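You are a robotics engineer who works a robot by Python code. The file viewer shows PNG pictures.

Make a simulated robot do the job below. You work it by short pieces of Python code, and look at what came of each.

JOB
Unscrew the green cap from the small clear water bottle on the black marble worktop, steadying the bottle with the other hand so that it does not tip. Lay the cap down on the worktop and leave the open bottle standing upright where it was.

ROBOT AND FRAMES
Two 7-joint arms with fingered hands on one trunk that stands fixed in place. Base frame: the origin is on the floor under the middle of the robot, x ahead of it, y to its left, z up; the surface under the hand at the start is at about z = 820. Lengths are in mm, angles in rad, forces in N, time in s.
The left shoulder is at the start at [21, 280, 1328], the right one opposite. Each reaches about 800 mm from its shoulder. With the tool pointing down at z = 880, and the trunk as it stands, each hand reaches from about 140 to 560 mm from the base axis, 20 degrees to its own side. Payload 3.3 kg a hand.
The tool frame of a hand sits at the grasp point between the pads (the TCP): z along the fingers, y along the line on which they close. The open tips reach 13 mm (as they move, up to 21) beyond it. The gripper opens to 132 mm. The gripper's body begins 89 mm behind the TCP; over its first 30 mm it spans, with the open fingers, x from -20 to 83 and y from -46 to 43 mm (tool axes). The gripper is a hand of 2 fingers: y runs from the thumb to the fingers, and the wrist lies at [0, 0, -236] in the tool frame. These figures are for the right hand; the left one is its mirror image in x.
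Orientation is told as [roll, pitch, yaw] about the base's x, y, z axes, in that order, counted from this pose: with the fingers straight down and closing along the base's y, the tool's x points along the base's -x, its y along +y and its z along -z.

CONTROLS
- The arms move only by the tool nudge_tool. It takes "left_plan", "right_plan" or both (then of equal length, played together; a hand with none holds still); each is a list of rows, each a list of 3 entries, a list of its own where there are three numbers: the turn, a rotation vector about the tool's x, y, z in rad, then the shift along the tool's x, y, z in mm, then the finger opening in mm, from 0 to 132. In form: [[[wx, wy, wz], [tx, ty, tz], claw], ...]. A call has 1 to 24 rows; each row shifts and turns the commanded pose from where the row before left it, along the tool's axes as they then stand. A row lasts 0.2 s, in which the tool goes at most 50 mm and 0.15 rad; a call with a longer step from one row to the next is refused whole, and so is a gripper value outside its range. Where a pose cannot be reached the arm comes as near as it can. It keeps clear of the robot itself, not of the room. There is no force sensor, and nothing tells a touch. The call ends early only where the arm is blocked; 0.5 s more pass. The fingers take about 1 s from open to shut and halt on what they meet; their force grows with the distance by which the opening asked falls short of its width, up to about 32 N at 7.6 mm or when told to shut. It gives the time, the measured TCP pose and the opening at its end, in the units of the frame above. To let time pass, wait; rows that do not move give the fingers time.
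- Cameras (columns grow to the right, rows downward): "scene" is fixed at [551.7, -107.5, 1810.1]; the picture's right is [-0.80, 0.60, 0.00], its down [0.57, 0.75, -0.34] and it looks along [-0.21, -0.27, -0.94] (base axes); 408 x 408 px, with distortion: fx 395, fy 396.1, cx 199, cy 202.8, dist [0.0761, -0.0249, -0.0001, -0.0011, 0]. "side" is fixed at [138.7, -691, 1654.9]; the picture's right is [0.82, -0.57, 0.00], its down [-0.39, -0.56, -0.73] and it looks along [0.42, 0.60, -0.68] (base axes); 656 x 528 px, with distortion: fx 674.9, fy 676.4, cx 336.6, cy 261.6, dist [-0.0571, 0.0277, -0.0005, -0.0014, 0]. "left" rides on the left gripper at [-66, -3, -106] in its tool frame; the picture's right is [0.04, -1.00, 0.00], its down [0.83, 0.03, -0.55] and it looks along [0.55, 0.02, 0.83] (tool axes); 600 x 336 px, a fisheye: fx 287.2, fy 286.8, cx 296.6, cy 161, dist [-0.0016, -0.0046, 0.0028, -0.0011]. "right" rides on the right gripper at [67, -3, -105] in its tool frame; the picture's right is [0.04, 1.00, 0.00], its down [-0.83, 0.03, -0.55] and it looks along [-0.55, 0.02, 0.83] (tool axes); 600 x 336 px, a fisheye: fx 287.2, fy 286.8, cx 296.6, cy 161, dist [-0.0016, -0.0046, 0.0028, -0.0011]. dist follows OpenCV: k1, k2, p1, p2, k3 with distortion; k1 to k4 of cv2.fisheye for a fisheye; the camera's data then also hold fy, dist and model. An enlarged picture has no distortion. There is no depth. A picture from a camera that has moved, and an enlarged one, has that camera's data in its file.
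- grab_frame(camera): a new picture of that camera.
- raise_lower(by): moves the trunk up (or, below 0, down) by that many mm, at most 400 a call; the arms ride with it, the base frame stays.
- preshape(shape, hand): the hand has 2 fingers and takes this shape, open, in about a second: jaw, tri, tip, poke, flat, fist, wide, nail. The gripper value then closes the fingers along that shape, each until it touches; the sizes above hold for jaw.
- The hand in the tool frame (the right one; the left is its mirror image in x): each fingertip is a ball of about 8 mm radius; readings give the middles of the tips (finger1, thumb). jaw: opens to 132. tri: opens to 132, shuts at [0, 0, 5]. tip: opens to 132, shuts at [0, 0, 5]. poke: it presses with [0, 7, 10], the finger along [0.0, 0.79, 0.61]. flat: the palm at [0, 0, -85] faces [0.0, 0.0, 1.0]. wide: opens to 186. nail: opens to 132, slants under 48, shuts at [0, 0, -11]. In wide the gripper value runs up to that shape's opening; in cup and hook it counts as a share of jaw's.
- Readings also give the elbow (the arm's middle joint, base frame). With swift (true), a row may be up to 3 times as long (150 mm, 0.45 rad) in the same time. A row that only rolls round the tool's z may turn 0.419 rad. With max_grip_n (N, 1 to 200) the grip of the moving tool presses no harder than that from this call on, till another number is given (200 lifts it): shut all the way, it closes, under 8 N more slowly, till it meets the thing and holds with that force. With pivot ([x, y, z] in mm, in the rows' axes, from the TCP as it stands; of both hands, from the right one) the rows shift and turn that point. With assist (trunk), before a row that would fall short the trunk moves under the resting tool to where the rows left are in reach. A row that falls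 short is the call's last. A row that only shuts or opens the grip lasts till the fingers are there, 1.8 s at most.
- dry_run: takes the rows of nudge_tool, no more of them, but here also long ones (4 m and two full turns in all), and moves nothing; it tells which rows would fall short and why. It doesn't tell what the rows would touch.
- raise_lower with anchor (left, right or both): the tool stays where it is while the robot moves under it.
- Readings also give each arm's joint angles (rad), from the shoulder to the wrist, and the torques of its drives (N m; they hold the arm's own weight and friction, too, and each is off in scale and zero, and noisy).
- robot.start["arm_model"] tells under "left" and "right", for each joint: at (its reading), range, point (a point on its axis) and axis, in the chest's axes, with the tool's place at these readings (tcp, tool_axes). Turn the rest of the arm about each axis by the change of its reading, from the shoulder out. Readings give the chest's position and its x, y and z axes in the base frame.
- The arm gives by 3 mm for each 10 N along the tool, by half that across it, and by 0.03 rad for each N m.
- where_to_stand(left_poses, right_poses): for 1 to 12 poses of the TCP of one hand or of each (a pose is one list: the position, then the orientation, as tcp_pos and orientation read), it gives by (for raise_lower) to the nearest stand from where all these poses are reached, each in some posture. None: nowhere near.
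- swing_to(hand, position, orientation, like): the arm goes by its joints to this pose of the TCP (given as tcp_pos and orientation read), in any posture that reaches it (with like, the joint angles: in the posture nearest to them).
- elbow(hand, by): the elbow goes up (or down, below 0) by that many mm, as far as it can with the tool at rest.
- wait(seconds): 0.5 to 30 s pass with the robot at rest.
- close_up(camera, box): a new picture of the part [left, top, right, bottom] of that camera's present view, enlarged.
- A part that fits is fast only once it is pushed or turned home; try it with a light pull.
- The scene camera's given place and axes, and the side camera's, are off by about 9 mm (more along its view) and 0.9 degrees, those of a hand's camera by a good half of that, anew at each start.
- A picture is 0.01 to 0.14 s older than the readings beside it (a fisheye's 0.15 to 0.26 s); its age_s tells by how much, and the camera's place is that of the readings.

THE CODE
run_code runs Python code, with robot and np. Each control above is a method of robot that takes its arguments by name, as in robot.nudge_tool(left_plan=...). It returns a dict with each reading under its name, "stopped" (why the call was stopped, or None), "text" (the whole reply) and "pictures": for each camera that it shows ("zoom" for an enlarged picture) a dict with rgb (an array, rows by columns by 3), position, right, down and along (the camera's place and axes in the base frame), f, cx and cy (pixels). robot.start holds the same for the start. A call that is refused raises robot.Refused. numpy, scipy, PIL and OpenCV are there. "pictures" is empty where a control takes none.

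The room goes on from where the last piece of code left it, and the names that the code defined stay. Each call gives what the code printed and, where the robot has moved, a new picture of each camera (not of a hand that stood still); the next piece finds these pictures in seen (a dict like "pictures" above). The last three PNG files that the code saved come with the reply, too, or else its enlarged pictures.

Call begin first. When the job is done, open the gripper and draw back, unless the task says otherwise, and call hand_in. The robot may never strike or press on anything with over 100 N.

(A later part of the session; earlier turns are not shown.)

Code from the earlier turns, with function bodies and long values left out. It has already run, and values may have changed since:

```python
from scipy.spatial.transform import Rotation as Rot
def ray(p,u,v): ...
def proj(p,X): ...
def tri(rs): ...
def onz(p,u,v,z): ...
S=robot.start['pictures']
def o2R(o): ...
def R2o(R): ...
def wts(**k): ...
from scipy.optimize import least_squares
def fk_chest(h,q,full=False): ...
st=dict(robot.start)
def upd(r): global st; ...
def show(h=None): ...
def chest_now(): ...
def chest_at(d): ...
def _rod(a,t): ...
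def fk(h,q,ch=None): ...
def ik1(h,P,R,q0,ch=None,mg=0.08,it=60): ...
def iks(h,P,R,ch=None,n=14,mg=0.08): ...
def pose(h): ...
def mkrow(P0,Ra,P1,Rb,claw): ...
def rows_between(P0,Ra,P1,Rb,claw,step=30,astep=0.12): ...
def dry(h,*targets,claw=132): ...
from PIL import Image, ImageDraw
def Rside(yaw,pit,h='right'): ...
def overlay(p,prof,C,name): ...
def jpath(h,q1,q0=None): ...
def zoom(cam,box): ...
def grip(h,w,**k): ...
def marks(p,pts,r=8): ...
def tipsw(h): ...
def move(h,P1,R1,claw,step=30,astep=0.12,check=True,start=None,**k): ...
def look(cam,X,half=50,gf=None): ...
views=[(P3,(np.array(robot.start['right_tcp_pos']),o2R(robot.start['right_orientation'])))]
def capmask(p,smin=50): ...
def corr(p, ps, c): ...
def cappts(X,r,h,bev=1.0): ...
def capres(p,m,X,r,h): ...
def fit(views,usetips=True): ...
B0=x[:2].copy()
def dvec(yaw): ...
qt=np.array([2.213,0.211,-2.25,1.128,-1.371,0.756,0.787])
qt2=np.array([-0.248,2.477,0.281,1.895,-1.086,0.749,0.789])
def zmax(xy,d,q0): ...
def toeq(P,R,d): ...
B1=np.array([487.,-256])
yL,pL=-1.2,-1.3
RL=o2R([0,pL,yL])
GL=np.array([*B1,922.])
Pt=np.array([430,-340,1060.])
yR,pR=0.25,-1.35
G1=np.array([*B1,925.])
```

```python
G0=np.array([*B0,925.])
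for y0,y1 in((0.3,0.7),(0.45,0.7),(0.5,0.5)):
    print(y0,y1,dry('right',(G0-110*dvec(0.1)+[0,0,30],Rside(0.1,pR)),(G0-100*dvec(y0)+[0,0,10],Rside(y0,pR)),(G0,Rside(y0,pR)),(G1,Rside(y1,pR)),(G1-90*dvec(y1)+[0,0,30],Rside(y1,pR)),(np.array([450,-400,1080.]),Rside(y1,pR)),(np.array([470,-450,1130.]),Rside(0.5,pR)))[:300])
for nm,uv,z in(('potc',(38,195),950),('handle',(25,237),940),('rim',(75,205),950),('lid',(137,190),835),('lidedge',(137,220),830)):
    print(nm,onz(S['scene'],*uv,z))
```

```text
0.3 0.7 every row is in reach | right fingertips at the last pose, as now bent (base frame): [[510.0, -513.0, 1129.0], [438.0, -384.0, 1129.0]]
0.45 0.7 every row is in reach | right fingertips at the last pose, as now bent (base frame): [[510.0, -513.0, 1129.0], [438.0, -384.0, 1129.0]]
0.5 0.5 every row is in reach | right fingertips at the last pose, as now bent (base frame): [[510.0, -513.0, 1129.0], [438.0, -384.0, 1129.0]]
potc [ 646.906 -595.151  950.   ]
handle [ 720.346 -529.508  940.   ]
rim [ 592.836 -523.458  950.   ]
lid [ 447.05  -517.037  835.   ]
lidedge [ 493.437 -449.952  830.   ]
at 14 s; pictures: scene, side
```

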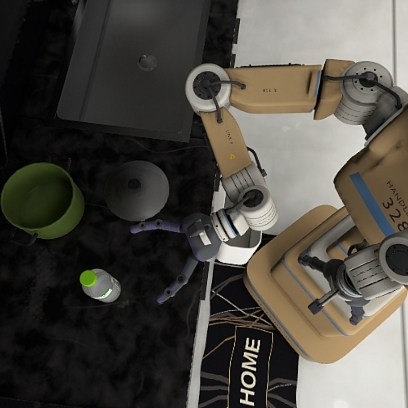

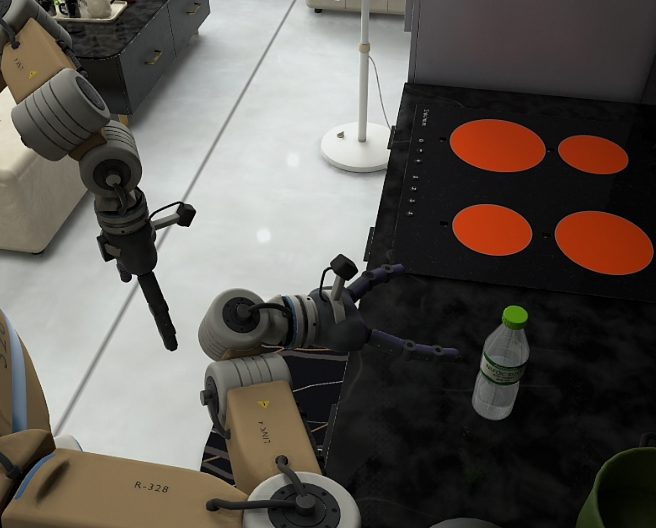

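```python
y0,y1=0.35,0.6
capX=np.array([*B0,1017.])
move('right',G0-110*dvec(0.1)+[0,0,30],Rside(0.1,pR),132);upd(robot.wait(seconds=0.5))
views.append((look('right',capX),pose('right')))
move('right',G1,Rside(y1,pR),132);show('right')
move('right',G1-90*dvec(y1)+[0,0,30],Rside(y1,pR),132)
move('right',np.array([450,-400,1080.]),Rside(y1,pR),132);upd(robot.wait(seconds=0.5))
views.append((look('right',capX),pose('right')))
move('right',np.array([470,-450,1130.]),Rside(0.5,pR),132);upd(robot.wait(seconds=0.5))
views.append((look('right',capX),pose('right')))
x=fit(views)
for Pt in([400,-400,1120.],[420,-370,1100.]):
    q,e,pts=ik1('right',np.array(Pt),o2R([0,0,-1.5]),np.r_[qt[:6],2.2],mg=0.05);print(q,e,pts[3]);jpath('right',q)
```

```text
right at [ 544.2 -357.4  954.2] err [-0.  -2.3 -0.8] [-0.004  0.001  0.003] w 129.8 q [ 1.    1.24 -1.56  2.05  0.47 -0.64  2.77]
right at [ 486.2 -253.3  925.7] err [-0.8  2.7  0.7] [ 0.004 -0.002 -0.003] w 129.8 q [ 0.94  1.26 -1.59  2.05  0.36 -0.16  2.7 ]
right [486.2, -253.3, 925.7] [-0.012, 1.354, -2.556] w 129.8 q [0.944, 1.262, -1.593, 2.049, 0.36, -0.155, 2.7] elb [120.3, -549.6, 1093.1] tq [8.4, 4.45, 5.93, 2.15, 1.37, 0.38, 0.01] tips [[0.1, 74.1, 5.2], [-0.2, -74.0, 4.4]]
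chest [12.2, -2.1, 1162.1] [[0.9993, 0.0001, -0.0382], [0.0, 1.0, 0.0023], [0.0382, -0.0023, 0.9993]] t 17.3
right at [ 412.7 -307.4  952.9] err [-0.  -0.6 -2.1] [0.003 0.002 0.003] w 129.8 q [ 0.86  1.6  -1.62  2.25  0.44  0.    2.68]
right at [ 449.9 -400.8 1082.5] err [-0.1 -0.8  2.5] [-0.006  0.003 -0.002] w 129.8 q [ 1.87  1.8  -1.77  2.06 -0.32  0.31  3.03]
right at [ 469.8 -451.2 1128.6] err [-0.2 -1.2 -1.4] [0.001 0.001 0.005] w 129.8 q [ 2.61  1.8  -2.14  1.9  -0.71  0.31  3.01]
Traceback (most recent call last):
  File "code22", line 12, in <module>
    x=fit(views)
  File "code16", line 25, in fit
    ms=[capmask(p) for p,_ in views]
        ~~~~~~~^^^
  File "code16", line 7, in capmask
    c=max(cs,key=cv2.contourArea);hull=cv2.convexHull(c)[:,0].astype(float)
ValueError: max() iterable argument is empty
at 23 s; pictures: scene, right, side, 240_zoom.png, 249_zoom.png, 254_zoom.png
```

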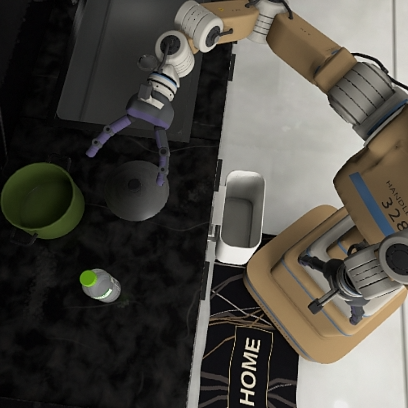

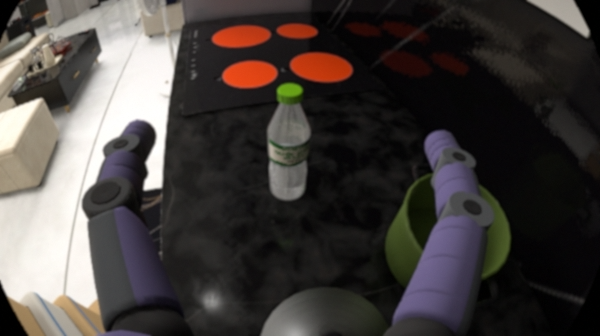

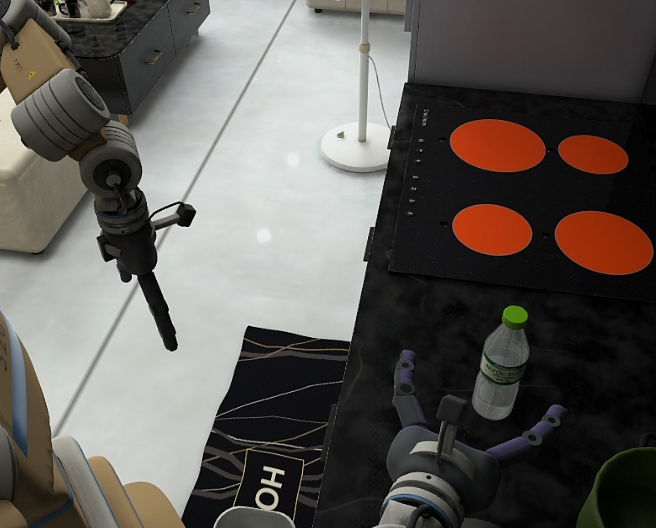

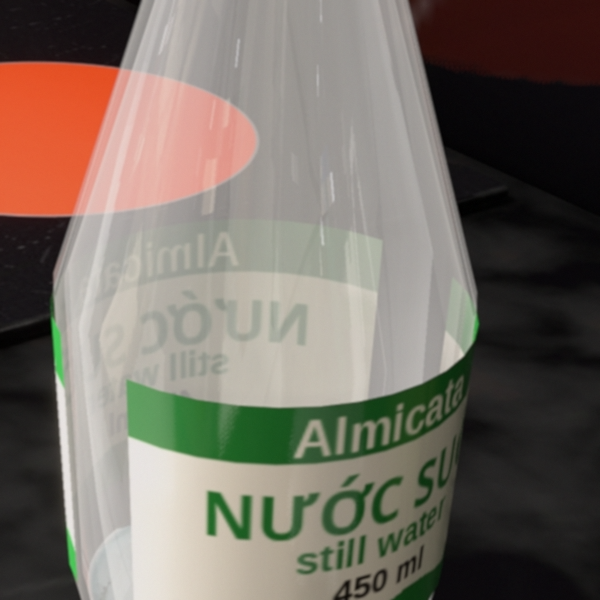

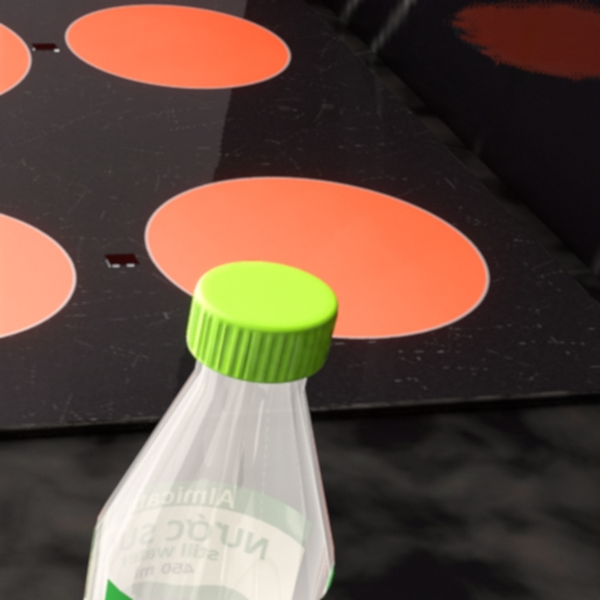

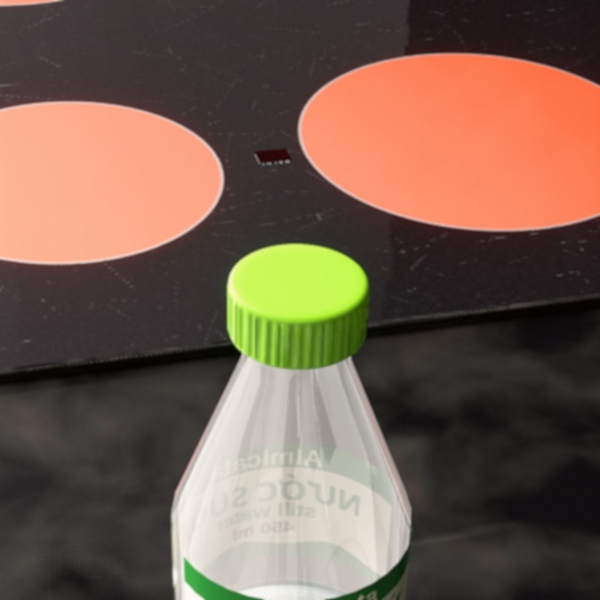

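```python
del views[3]
x=fit(views)
qhi=np.array(st['right_joint angles']);Phi,Rhi=pose('right')
Rt=lambda yw:o2R([0,0,yw])
print(dry('right',(np.array([440,-420,1110.]),o2R([0,0,0.5])@Rot.from_rotvec([0,0,0]).as_matrix()))[:300])
for Pt in([400,-400,1120.],[420,-370,1100.]):
    q,e,pts=ik1('right',np.array(Pt),Rt(-1.5),np.r_[qt[:6],2.2],mg=0.05);print(q,e,pts[3]);jpath('right',q)
```

```text
[ 652.818 -344.021 1023.196   14.726   13.448   -1.843    2.153   -2.622   -0.001   -0.006   -0.002] 
 sd [0.717 0.527 0.969 0.266 0.636 1.023 0.715 1.628 0.003 0.002 0.003] cost 27.85709722023029
right hand would fall short: row 1 (row 1: joint 3 at its end (1 is at the shoulder); short by 28.0 mm and 1.885 rad; another posture of the arm reaches the last pose; with assist the robot looks for a place from which the rows are in reach) | right fingertips at the last pose, as now bent (base fra
[ 2.695  0.553 -2.516  1.499 -1.416  0.83   2.095] 0.08960381052576452 [ 165.655 -419.536 1375.623]
  tcp [ 465. -447. 1131.] z [ 0.85  0.47 -0.22] wrist [ 263. -559. 1182.] elbow [  15. -569. 1113.]
  tcp [ 468. -421. 1113.] z [ 0.76  0.53 -0.38] wrist [ 288. -545. 1202.] elbow [  40. -573. 1151.]
  tcp [ 465. -402. 1096.] z [ 0.66  0.54 -0.53] wrist [ 310. -529. 1221.] elbow [  65. -569. 1188.]
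  tcp [ 457. -391. 1083.] z [ 0.54  0.51 -0.67] wrist [ 329. -511. 1241.] elbow [  87. -559. 1226.]
  tcp [ 447. -386. 1075.] z [ 0.43  0.44 -0.79] wrist [ 345. -491. 1260.] elbow [ 108. -542. 1262.]
  tcp [ 435. -386. 1073.] z [ 0.32  0.35 -0.88] wrist [ 359. -469. 1281.] elbow [ 127. -519. 1296.]
  tcp [ 422. -387. 1078.] z [ 0.22  0.24 -0.94] wrist [ 370. -445. 1301.] elbow [ 143. -490. 1326.]
  tcp [ 409. -389. 1089.] z [ 0.13  0.12 -0.98] wrist [ 378. -418. 1321.] elbow [ 156. -457. 1353.]
  tcp [ 397. -387. 1106.] z [ 0.06  0.   -1.  ] wrist [ 383. -387. 1341.] elbow [ 166. -420. 1376.]
[ 2.584  0.444 -2.516  1.358 -1.416  0.892  2.064] 0.024108929086929763 [ 196.244 -390.698 1370.328]
  tcp [ 465. -447. 1131.] z [ 0.85  0.47 -0.22] wrist [ 263. -559. 1182.] elbow [  15. -569. 1113.]
  tcp [ 470. -423. 1109.] z [ 0.76  0.52 -0.39] wrist [ 291. -547. 1201.] elbow [  42. -573. 1154.]
  tcp [ 468. -406. 1090.] z [ 0.64  0.53 -0.55] wrist [ 316. -532. 1220.] elbow [  70. -568. 1194.]
  tcp [ 462. -396. 1075.] z [ 0.52  0.5  -0.69] wrist [ 339. -514. 1239.] elbow [  96. -555. 1233.]
  tcp [ 454. -390. 1067.] z [ 0.4   0.43 -0.81] wrist [ 360. -492. 1258.] elbow [ 122. -534. 1269.]
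  tcp [ 444. -387. 1065.] z [ 0.28  0.34 -0.9 ] wrist [ 378. -467. 1277.] elbow [ 145. -507. 1302.]
  tcp [ 435. -384. 1070.] z [ 0.18  0.23 -0.96] wrist [ 393. -439. 1296.] elbow [ 165. -473. 1330.]
  tcp [ 426. -378. 1081.] z [ 0.09  0.12 -0.99] wrist [ 405. -405. 1315.] elbow [ 183. -434. 1353.]
  tcp [ 418. -367. 1096.] z [ 0.02  0.   -1.  ] wrist [ 414. -368. 1333.] elbow [ 196. -391. 1370.]
at 23 s; pictures: scene, side
```

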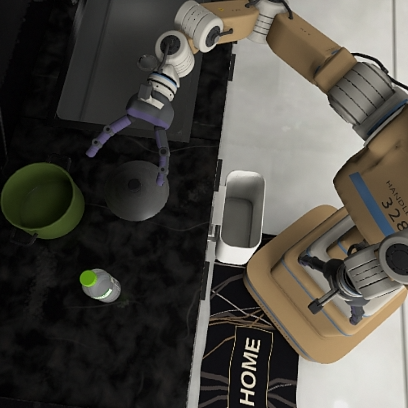

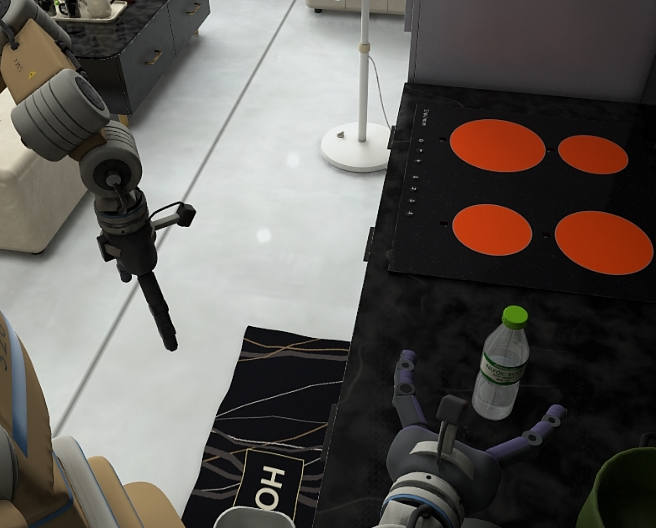

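```python
camR=x[5:11].copy();B0=x[:2].copy();ZT=x[2]
grip('right',70)
Ptop=np.array([430,-345,1068.])
qtop,e,pts=ik1('right',Ptop,Rt(-1.5),np.r_[qt[:6],2.2],mg=0.05);print(qtop,e)
upd(robot.swing_to(hand='right',position=Ptop.tolist(),orientation=[0,0,-1.5],like=qtop.tolist()));show('right')
GL=np.array([*B1,915.]);pL=-1.33;RL=o2R([0,pL,yL])
print(dry('left',(GL-150*dvec(yL)+[0,0,45],RL),(GL,RL))[:300])
```

```text
[ 2.476  0.442 -2.405  1.357 -1.416  0.818  2.144] 0.00030750144623190837
right [432.2, -345.6, 1068.3] [-0.001, 0.003, -1.499] w 69.6 q [2.517, 0.436, -2.438, 1.389, -1.384, 0.846, 2.166] elb [212.5, -388.1, 1357.1] tq [12.15, -2.23, 3.49, -3.09, -0.05, 0.04, -0.1] tips [[0.7, 43.4, 5.9], [0.6, -42.9, 5.2]]
chest [12.3, -1.6, 1157.0] [[0.9992, 0.0, -0.041], [0.0, 1.0, 0.0014], [0.041, -0.0014, 0.9992]] t 27.1
every row is in reach | left fingertips at the last pose, as now bent (base frame): [[556.0, -234.0, 916.0], [417.0, -287.0, 915.0]]
at 27 s; pictures: scene, right, side
```

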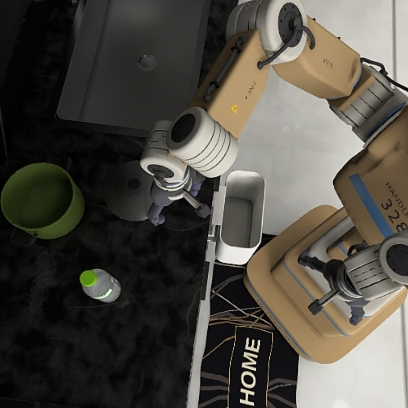

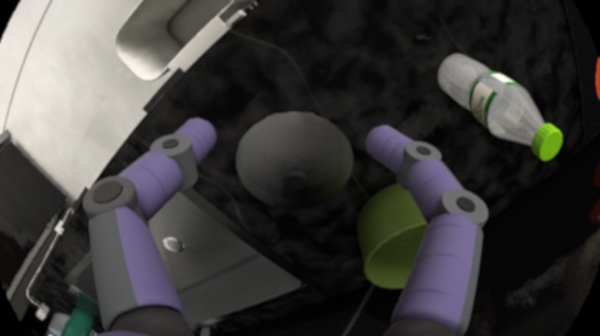

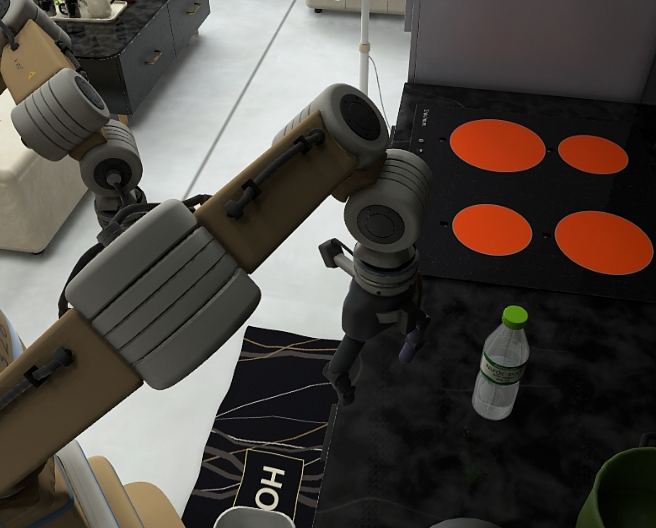

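```python
viewsL=[]
PLpre=GL-150*dvec(yL)+[0,0,45]
move('left',PLpre+[0,0,60],RL,132);upd(robot.wait(seconds=0.5))
viewsL.append((look('left',capX),pose('left')))
move('left',PLpre,RL,132);upd(robot.wait(seconds=0.5))
move('left',GL,RL,132);upd(robot.wait(seconds=0.5))
grip('left',12);show('left')
zcl=zoom('left',[230,70,370,170]);marks(zcl,tipsw('left')).save('c.png');tcl=(tipsw('left'),pose('left'));print(proj(zcl,tcl[0]))
grip('left',58)
for z in(1017,1055):
    t=dry('right',([*B1,1050],Rt(-1.5)),([*B1,z],Rt(-1.5)),([*B1,z],Rt(-2.1)),([*B1,z],Rt(0)),([*B1,z],Rt(2)),([*B1,z],Rt(3.2)),claw=45);print(t[:400])
Image.fromarray(viewsL[0][0]['rgb']).save('v.png')
```

```text
left at [ 431.8 -118.  1018.4] err [-0.8 -1.8 -1.6] [ 0.009 -0.004 -0.007] w 132.1 q [ 1.83  0.26 -2.17  1.89  0.29 -0.35 -3.  ]
left at [ 432.2 -116.2  962.7] err [-0.4 -0.   2.7] [-0.004 -0.003  0.001] w 132.1 q [ 1.8   0.11 -2.47  1.79  0.63 -0.39 -3.02]
left at [ 487.  -255.1  915.9] err [0.  0.9 0.9] [-0.004 -0.001  0.007] w 132.1 q [ 1.48 -0.33 -2.34  0.92  0.39 -0.13 -2.79]
left [486.9, -255.4, 915.7] [-0.003, -1.335, -1.192] w 10.7 q [1.484, -0.328, -2.34, 0.922, 0.389, -0.127, -2.791] elb [292.4, 167.3, 1102.8] tq [13.75, -1.4, 3.55, -2.6, 1.61, -0.12, 0.07] tips [[-0.5, 9.0, 4.0], [0.3, -13.2, 3.8]]
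chest [13.1, -2.1, 1156.3] [[0.9991, 0.0001, -0.0415], [0.0, 1.0, 0.0018], [0.0415, -0.0018, 0.9991]] t 38.0
[[199.796 441.718]
 [401.925 442.056]]
every row is in reach | right fingertips at the last pose, as now bent (base frame): [[488.0, -299.0, 1010.0], [483.0, -213.0, 1010.0]]
every row is in reach | right fingertips at the last pose, as now bent (base frame): [[487.0, -299.0, 1048.0], [483.0, -213.0, 1048.0]]
at 39 s; pictures: scene, left, side, c.png, v.png
```

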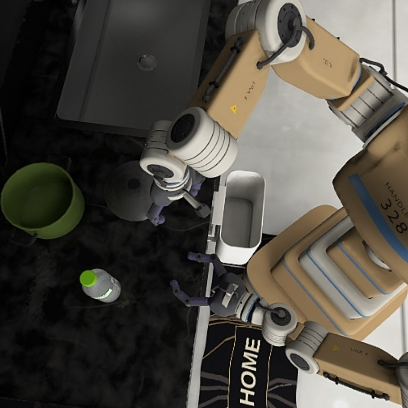

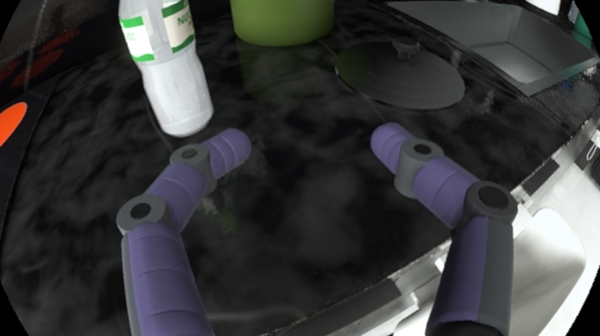

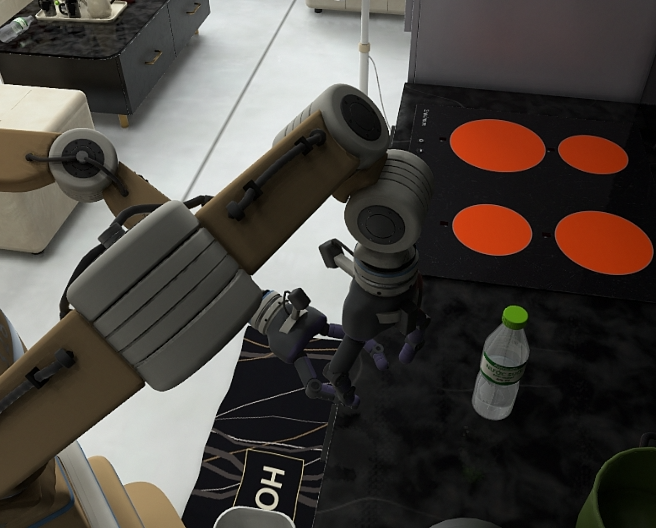

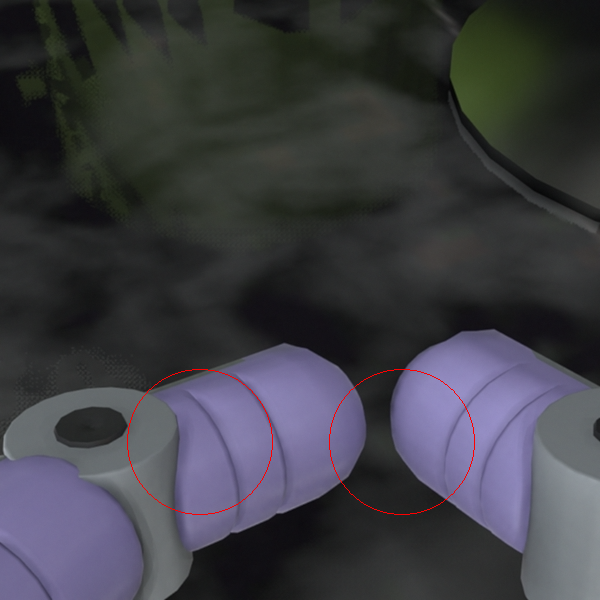

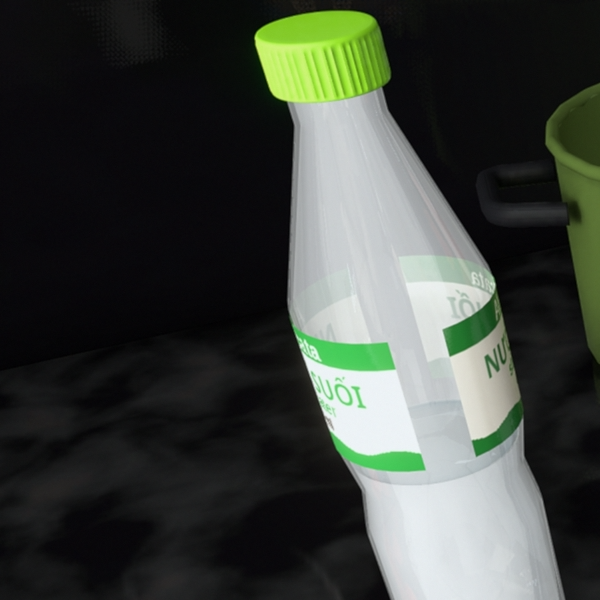

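```python
grip('left',20);upd(robot.wait(seconds=1.0));show('left')
zcl=zoom('left',[230,70,390,180]);marks(zcl,tipsw('left')).save('c.png');tcl=(tipsw('left'),pose('left'));print(proj(zcl,tcl[0]),zcl['f'])
grip('left',132)
move('left',PLpre,RL,132)
move('left',PLpre+[-10,60,100],o2R([0,-1.33,-1.0]),132);upd(robot.wait(seconds=0.5))
viewsL.append((look('left',capX),pose('left')))
Image.fromarray(viewsL[1][0]['rgb']).save('v.png')
jpath('right',qhi)
```

```text
left [486.9, -255.4, 915.7] [-0.003, -1.335, -1.192] w 21.4 q [1.484, -0.328, -2.34, 0.922, 0.389, -0.127, -2.791] elb [292.4, 167.3, 1102.8] tq [13.67, -1.18, 3.76, -2.61, 1.61, -0.18, 0.07] tips [[0.0, 18.1, 4.9], [0.4, -18.8, 4.1]]
chest [13.1, -2.1, 1156.3] [[0.9991, 0.0001, -0.0415], [0.0, 1.0, 0.0018], [0.0415, -0.0018, 0.9991]] t 41.2
[[103.079 409.027]
 [392.479 405.274]] 1008.9
left at [ 433.2 -115.6  962. ] err [0.6 0.6 2. ] [0.002 0.005 0.005] w 132.2 q [ 1.8   0.11 -2.44  1.79  0.6  -0.38 -3.01]
left at [ 422.6  -55.7 1059. ] err [-0.   0.5 -1. ] [-0.001 -0.001 -0.005] w 132.2 q [ 2.06  0.36 -2.28  2.2   0.32 -0.66 -2.89]
  tcp [ 426. -342. 1073.] z [ 0.  0. -1.] wrist [ 426. -342. 1309.] elbow [ 212. -386. 1359.]
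  tcp [ 434. -355. 1065.] z [ 0.08  0.12 -0.99] wrist [ 415. -383. 1298.] elbow [ 196. -430. 1344.]
  tcp [ 443. -364. 1060.] z [ 0.17  0.24 -0.96] wrist [ 401. -420. 1286.] elbow [ 176. -469. 1323.]
  tcp [ 452. -372. 1060.] z [ 0.28  0.34 -0.9 ] wrist [ 384. -453. 1271.] elbow [ 153. -503. 1297.]
  tcp [ 460. -379. 1065.] z [ 0.4   0.43 -0.81] wrist [ 365. -481. 1255.] elbow [ 127. -531. 1266.]
  tcp [ 467. -388. 1075.] z [ 0.53  0.5  -0.69] wrist [ 342. -506. 1238.] elbow [ 100. -552. 1232.]
  tcp [ 472. -402. 1091.] z [ 0.65  0.53 -0.55] wrist [ 318. -526. 1220.] elbow [  72. -565. 1194.]
  tcp [ 472. -420. 1109.] z [ 0.76  0.52 -0.39] wrist [ 292. -543. 1201.] elbow [  44. -570. 1154.]
  tcp [ 467. -445. 1129.] z [ 0.85  0.47 -0.22] wrist [ 265. -556. 1182.] elbow [  17. -567. 1113.]
at 47 s; pictures: scene, left, side, c.png, v.png
```

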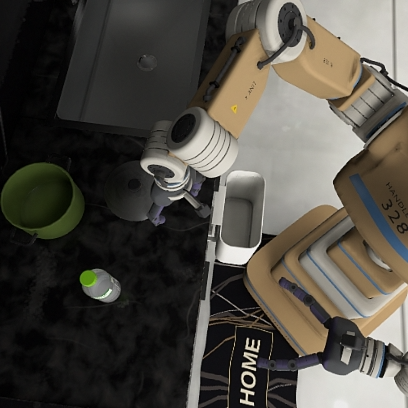

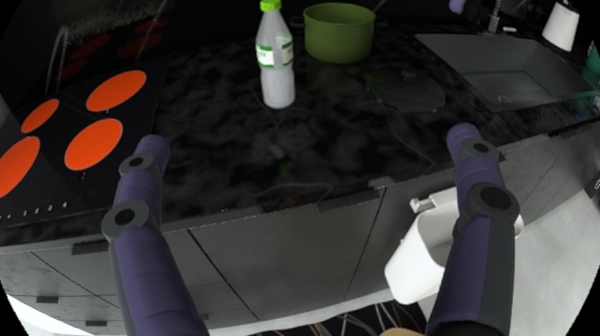

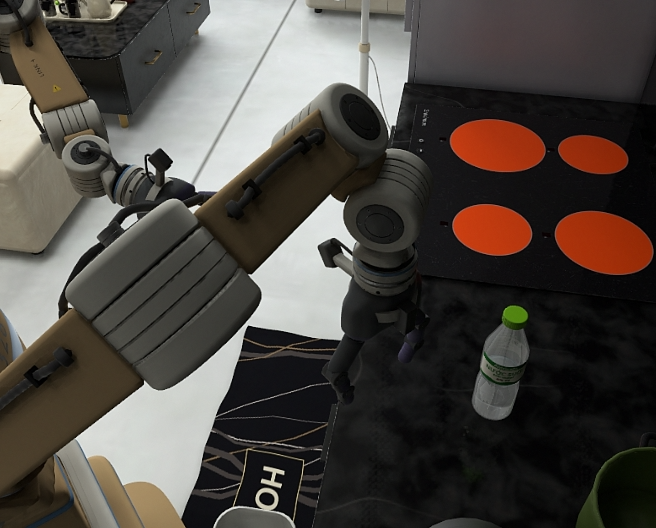

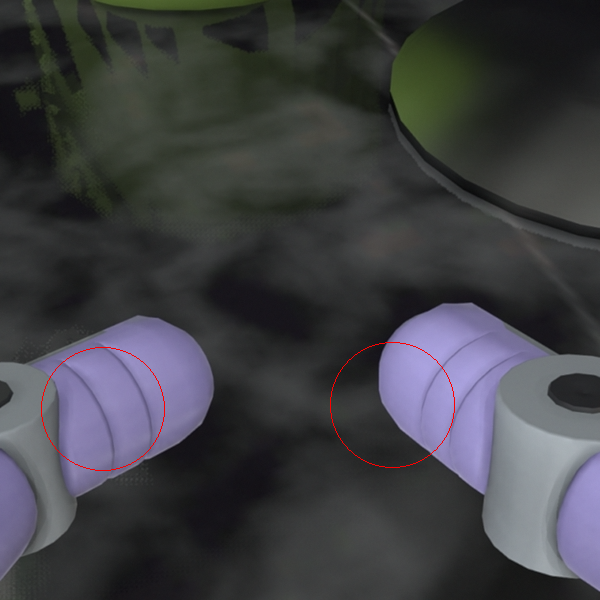

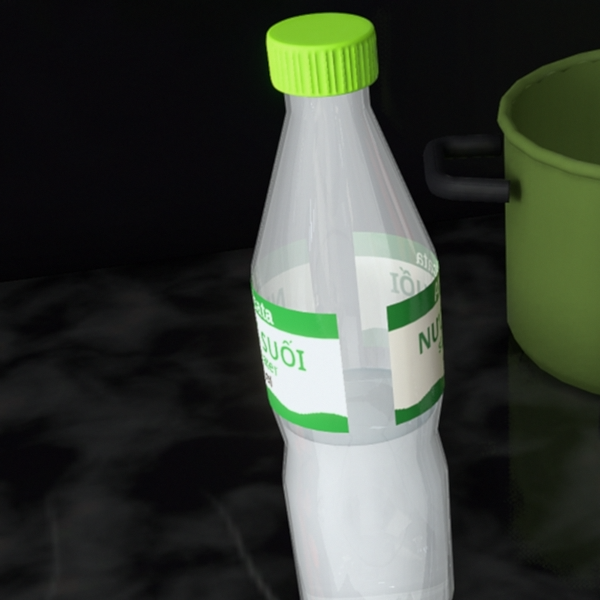

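```python
tipobsL=[(zcl,tcl[1],tcl[0][0],(151,383)),(zcl,tcl[1],tcl[0][1],(442,373))]
CR,CH=x[3],x[4]
msL=[capmask(p) for p,_ in viewsL]
def resL(c):
    out=[capres(corr(p,ps,c),m,np.r_[B0,ZT],CR,CH)/3 for (p,ps),m in zip(viewsL,msL)]
    for p,ps,X,uv in tipobsL: out.append((proj(corr(p,ps,c),X)[0]-uv)*128/p['f']/0.5)
    return np.concatenate(out+[c[:3]/3.5,c[3:]/0.007])
s=least_squares(resL,np.zeros(6),x_scale=np.r_[np.ones(3),np.full(3,.003)]);camL=s.x;print(camL,s.cost)
Pm=np.array([470,-420,1080.]);Rm=Rside(0.4,pR)
qm,e,pts=ik1('right',Pm,Rm,np.array([1.6,1.6,-1.77,2.06,-0.2,0.1,2.9]));print(qm,e);jpath('right',qm)
```

```text
[ 3.471  6.79  -0.272  0.009  0.002  0.005] 4.6541278972325735
[ 2.887  2.023 -2.426  2.072 -0.763  0.028  2.922] 0.01930384797890634
  tcp [ 426. -342. 1073.] z [ 0.  0. -1.] wrist [ 426. -342. 1309.] elbow [ 212. -386. 1359.]
  tcp [ 431. -376. 1066.] z [ 0.1   0.09 -0.99] wrist [ 408. -396. 1300.] elbow [ 187. -437. 1346.]
  tcp [ 436. -400. 1057.] z [ 0.21  0.17 -0.96] wrist [ 385. -441. 1284.] elbow [ 159. -482. 1323.]
  tcp [ 441. -416. 1048.] z [ 0.34  0.26 -0.9 ] wrist [ 361. -477. 1262.] elbow [ 129. -519. 1290.]
  tcp [ 447. -424. 1042.] z [ 0.47  0.33 -0.82] wrist [ 337. -503. 1236.] elbow [ 100. -546. 1250.]
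  tcp [ 455. -426. 1042.] z [ 0.6   0.39 -0.7 ] wrist [ 313. -518. 1207.] elbow [  72. -564. 1204.]
  tcp [ 461. -424. 1047.] z [ 0.72  0.42 -0.56] wrist [ 292. -524. 1178.] elbow [  49. -570. 1153.]
  tcp [ 467. -422. 1059.] z [ 0.82  0.42 -0.39] wrist [ 273. -522. 1151.] elbow [  30. -564. 1100.]
  tcp [ 470. -422. 1077.] z [ 0.9   0.38 -0.21] wrist [ 257. -513. 1126.] elbow [  17. -548. 1047.]
at 47 s; pictures: none, as the robot has not moved
```

```python
Pm=np.array([480,-400,1040.]);Rm=Rside(0.4,-1.4)
qm,e,pts=ik1('right',Pm,Rm,np.array([1.1,1.4,-1.6,2.2,0.3,-0.1,2.75]));print(qm,e);jpath('right',qm)
assert e<2e-3
assert min(fk('right',np.array(st['right_joint angles'])*(1-t)+qm*t)[0][2] for t in np.linspace(0,1,11))>970
assert max(fk('right',np.array(st['right_joint angles'])*(1-t)+qm*t)[0][0] for t in np.linspace(0,1,11))<540
upd(robot.swing_to(hand='right',position=Pm.tolist(),orientation=R2o(Rm).tolist(),like=qm.tolist()));show('right')
grip('right',110)
y0=0.35;pR=-1.38
move('right',np.r_[B0,935]-90*dvec(y0),Rside(y0,pR),110);upd(robot.wait(seconds=0.5))
pz=zoom('right',[170,0,430,260]);pzc=corr(pz,pose('right'),camR)
overlay(pzc,[(825,29),(860,29),(880,29),(900,29),(920,29),(940,29),(960,29)],B0,'b.png')
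```

```text
[ 2.388  1.807 -2.486  2.099 -0.128 -0.004  2.922] 0.0008219313703081844
  tcp [ 426. -342. 1073.] z [ 0.  0. -1.] wrist [ 426. -342. 1309.] elbow [ 212. -386. 1359.]
  tcp [ 440. -362. 1043.] z [ 0.08  0.1  -0.99] wrist [ 422. -384. 1277.] elbow [ 201. -430. 1338.]
  tcp [ 452. -371. 1016.] z [ 0.17  0.2  -0.96] wrist [ 411. -419. 1243.] elbow [ 185. -470. 1313.]
  tcp [ 463. -373.  995.] z [ 0.29  0.31 -0.91] wrist [ 395. -447. 1209.] elbow [ 164. -505. 1283.]
  tcp [ 472. -369.  984.] z [ 0.41  0.41 -0.81] wrist [ 374. -467. 1176.] elbow [ 139. -533. 1250.]
  tcp [ 480. -366.  984.] z [ 0.55  0.48 -0.68] wrist [ 351. -480. 1146.] elbow [ 109. -553. 1215.]
  tcp [ 485. -368.  995.] z [ 0.68  0.51 -0.53] wrist [ 324. -488. 1119.] elbow [  77. -566. 1178.]
  tcp [ 486. -378. 1015.] z [ 0.81  0.48 -0.35] wrist [ 295. -491. 1097.] elbow [  43. -570. 1142.]
  tcp [ 480. -400. 1040.] z [ 0.91  0.38 -0.17] wrist [ 265. -491. 1080.] elbow [   7. -565. 1107.]
right [480.7, -398.8, 1040.0] [-0.033, 1.397, -2.77] w 69.7 q [2.217, 1.775, -2.332, 2.126, -0.094, -0.016, 2.96] elb [6.8, -568.2, 1115.2] tq [5.0, -6.17, 6.34, 0.98, 1.65, 0.17, -0.1] tips [[0.7, 43.4, 5.9], [0.6, -42.9, 5.2]]
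chest [11.5, -1.6, 1152.1] [[0.9992, 0.0, -0.041], [0.0, 1.0, 0.0016], [0.041, -0.0016, 0.9992]] t 49.2
right at [ 566.9 -376.   934.9] err [-1.4 -1.1 -0.1] [ 0.003 -0.003 -0.004] w 108.6 q [ 1.43  1.22 -2.13  1.72  0.55 -0.13  3.  ]
at 52 s; pictures: scene, right, side, b.png
```

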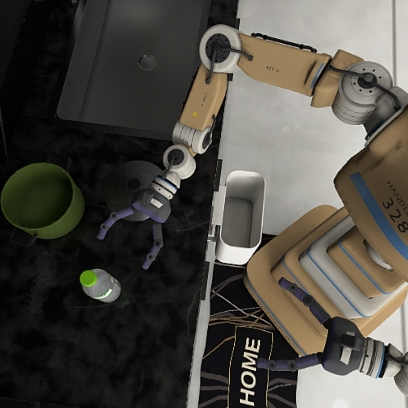

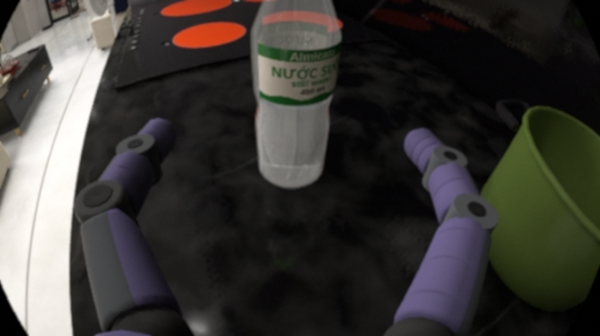

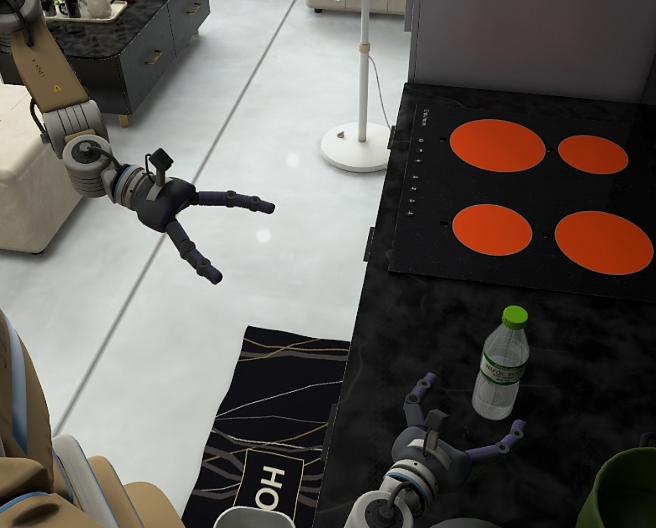

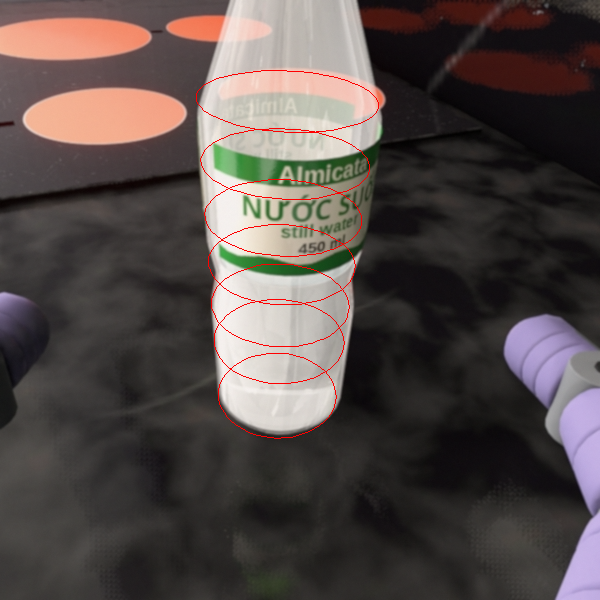

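```python
upd(robot.elbow(hand='right',by=-70));show('right')
def nvec(yaw): return np.array([-np.sin(yaw),np.cos(yaw),0.])
B0=B0-0.8*nvec(y0)[:2]
RG0=Rside(y0,pR);G0=np.r_[B0,926.]-3*RG0[:,2]
move('right',G0,RG0,110,step=15);upd(robot.wait(seconds=0.5))
P,R=pose('right');print('bottle in tool',R.T@(np.r_[B0,926]-P))
pz=zoom('right',[130,0,470,336]);pzc=corr(pz,pose('right'),camR)
overlay(pzc,[(826,29),(860,31),(895,28),(926,31)],B0,'b.png')
Image.fromarray(zoom('scene',[60,220,170,330])['rgb']).resize((816,816)).save('a.png')
```

```text
right [566.3, -377.0, 934.8] [-0.001, 1.381, -2.797] w 108.6 q [0.518, 1.197, -0.876, 1.74, 0.133, -0.073, 2.761] elb [100.9, -545.2, 1056.9] tq [8.85, 7.86, 6.29, 2.42, 1.59, 0.19, -0.02] tips [[0.4, 62.1, 5.0], [0.6, -62.9, 4.7]]
chest [11.4, -1.5, 1161.4] [[0.9992, 0.0, -0.0389], [0.0, 1.0, 0.0015], [0.0389, -0.0015, 0.9992]] t 54.0
right at [ 652.6 -344.   926.7] err [2.3 1.8 0.1] [-0.002  0.001  0.004] w 108.6 q [ 0.76  0.89 -0.89  1.39 -0.06 -0.03  2.66]
bottle in tool [-0.626  0.834  0.453]
at 56 s; pictures: scene, right, side, b.png, a.png
```

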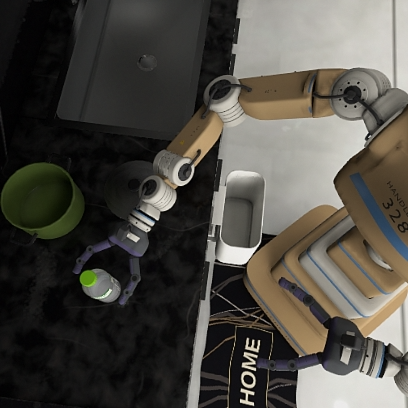

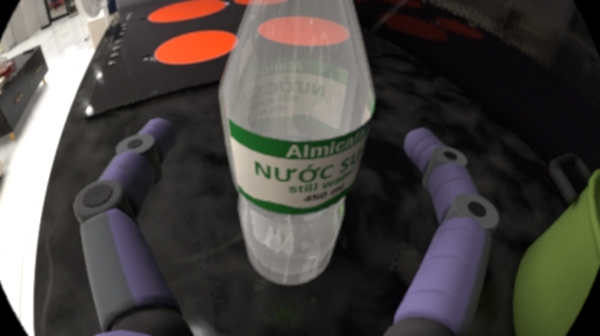

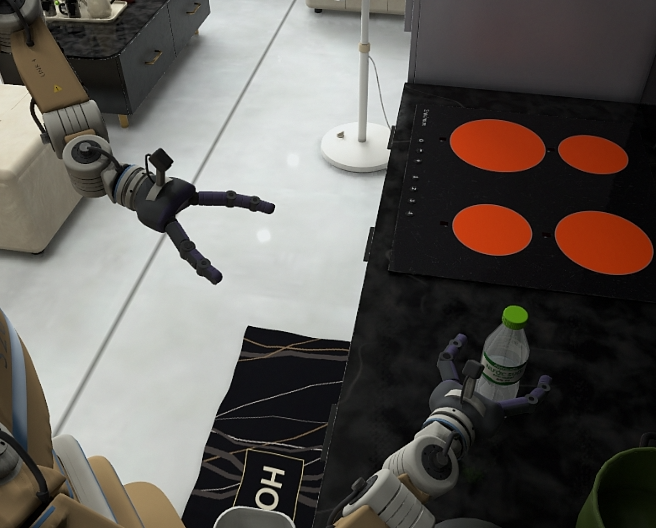

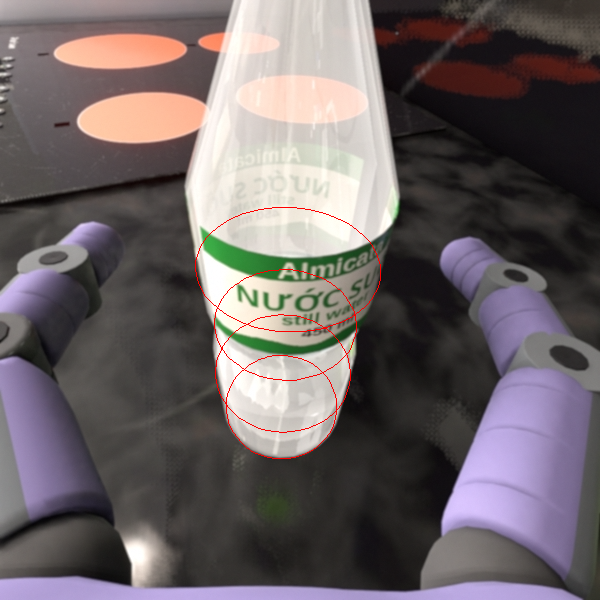

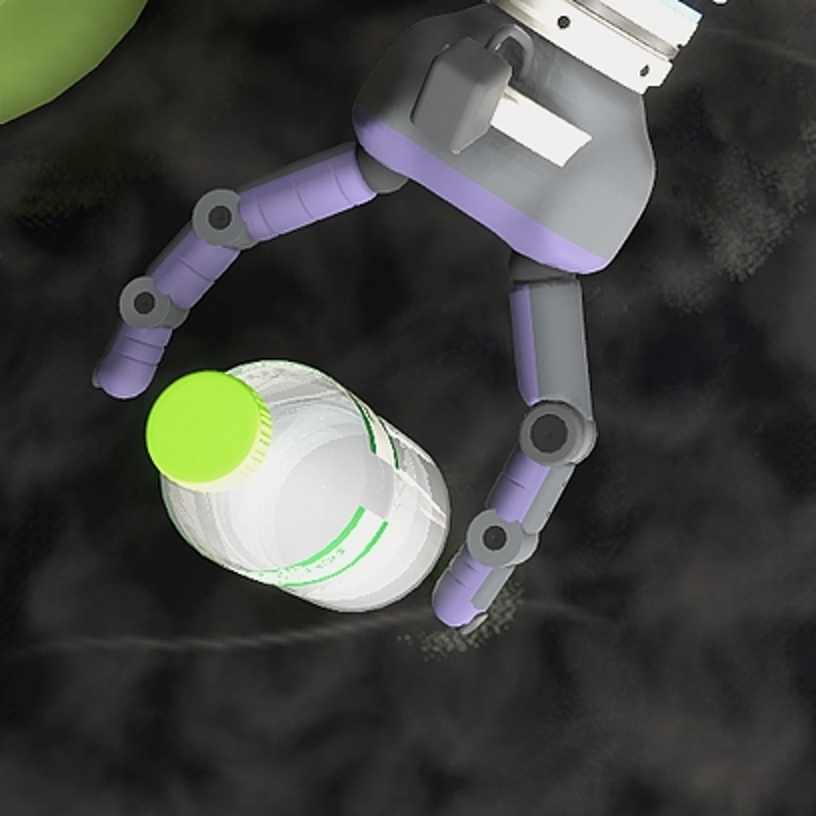

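```python
def rows(h,rs,**k):
    r=upd(robot.nudge_tool(**{h+'_plan':rs},**k))
    if r.get('stopped') or 'out of reach' in r['text']: print(r['text'][:1500])
    return r
Z=[0,0,0]
rows('right',[[Z,[0,1.0,0],90],[Z,Z,75]]);upd(robot.wait(seconds=0.5))
rows('right',[[Z,Z,0]],max_grip_n=6);show('right')
rows('right',[[Z,Z,0]],max_grip_n=22);upd(robot.wait(seconds=0.5));show('right')
PG0=pose('right')
Image.fromarray(zoom('scene',[60,220,170,330])['rgb']).resize((816,816)).save('a.png')
Image.fromarray(zoom('side',[440,290,570,430])['rgb']).save('b.png')
```

```text
right [653.0, -344.5, 926.7] [0.006, 1.379, -2.783] w 51.1 q [0.763, 0.89, -0.89, 1.386, -0.063, -0.03, 2.66] elb [173.1, -491.4, 1026.0] tq [11.92, 5.54, 6.23, 2.69, 1.49, 0.3, -0.07] tips [[-0.2, 35.6, 5.0], [0.2, -33.7, 3.6]]
chest [12.0, -1.1, 1161.3] [[0.9992, 0.0001, -0.0394], [0.0, 1.0, 0.0012], [0.0394, -0.0012, 0.9992]] t 60.6
right [653.0, -344.5, 926.7] [0.006, 1.379, -2.785] w 49.8 q [0.763, 0.89, -0.89, 1.386, -0.063, -0.03, 2.66] elb [173.1, -491.4, 1026.0] tq [12.0, 5.72, 6.22, 2.81, 1.53, 0.36, -0.07] tips [[0.4, 34.0, 4.9], [-0.1, -31.7, 3.3]]
chest [12.1, -1.1, 1161.3] [[0.9992, 0.0, -0.0394], [0.0, 1.0, 0.0012], [0.0394, -0.0012, 0.9992]] t 61.8
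at 62 s; pictures: scene, right, side, a.png, b.png
```

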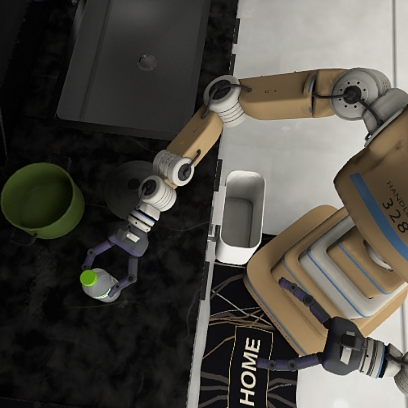

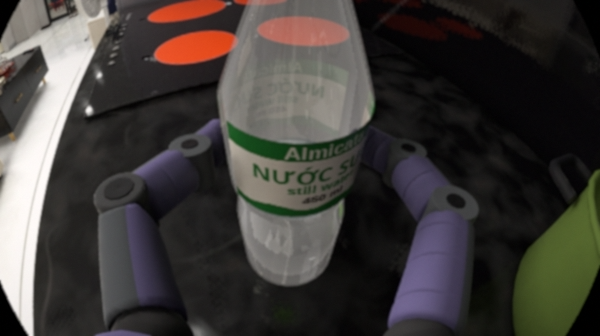

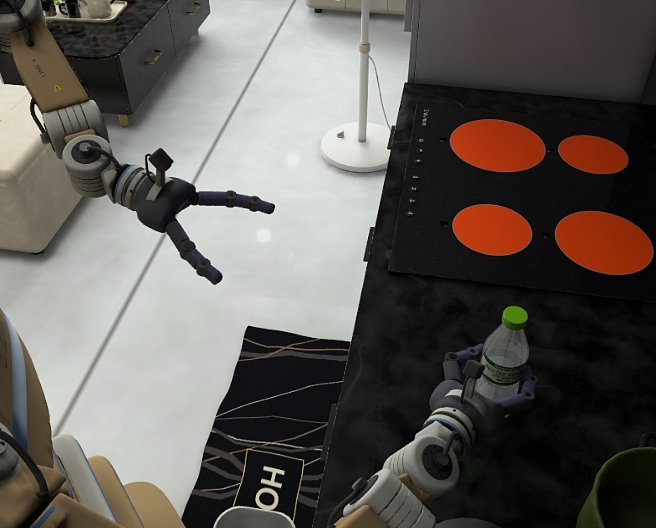

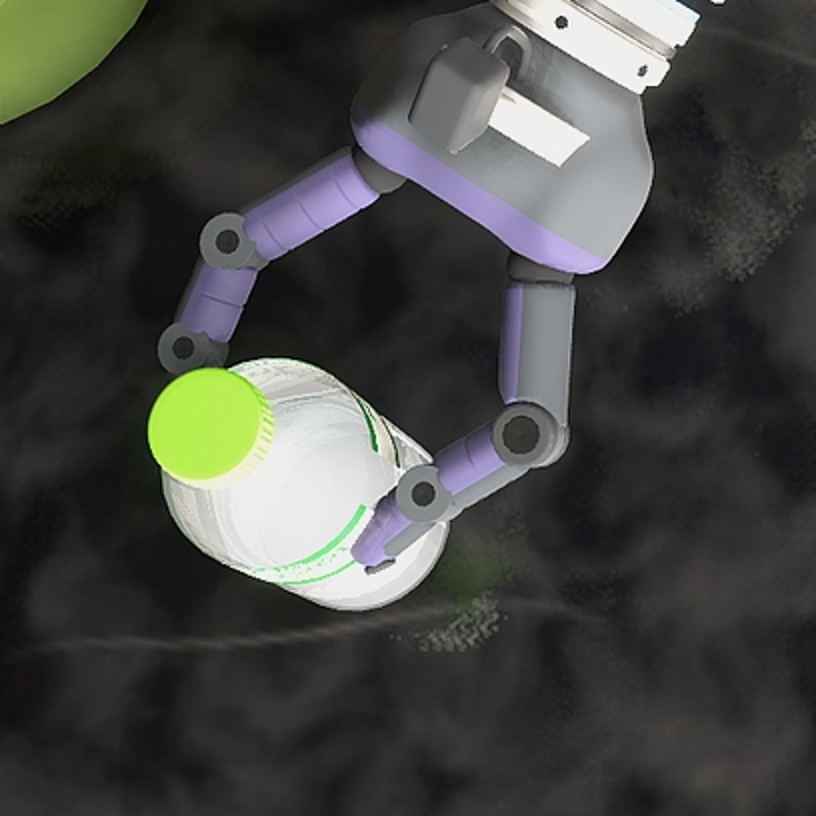

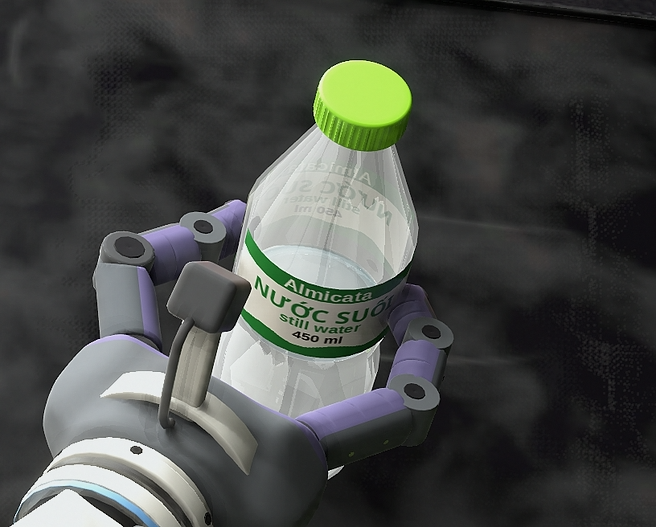

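```python
P,R=pose('right')
move('right',P+[0,0,20],R,0,step=5);upd(robot.wait(seconds=0.5));show('right')
Image.fromarray(zoom('side',[440,290,570,430])['rgb']).save('b.png')
```

```text
right at [ 653.  -346.5  946.7] err [ 0. -2.  0.] [-0.001  0.001 -0.001] w 49.8 q [ 0.78  0.92 -0.87  1.43 -0.11 -0.06  2.69]
right [652.7, -346.2, 946.3] [0.005, 1.378, -2.787] w 49.8 q [0.784, 0.916, -0.869, 1.435, -0.106, -0.063, 2.686] elb [173.4, -497.1, 1032.0] tq [13.06, 5.58, 7.3, 3.13, 2.1, 0.58, -0.04] tips [[0.4, 34.0, 4.9], [-0.1, -31.7, 3.3]]
chest [12.2, -1.3, 1161.3] [[0.9992, 0.0001, -0.0396], [0.0, 1.0, 0.0014], [0.0396, -0.0014, 0.9992]] t 63.5
at 63 s; pictures: scene, right, side, b.png
```

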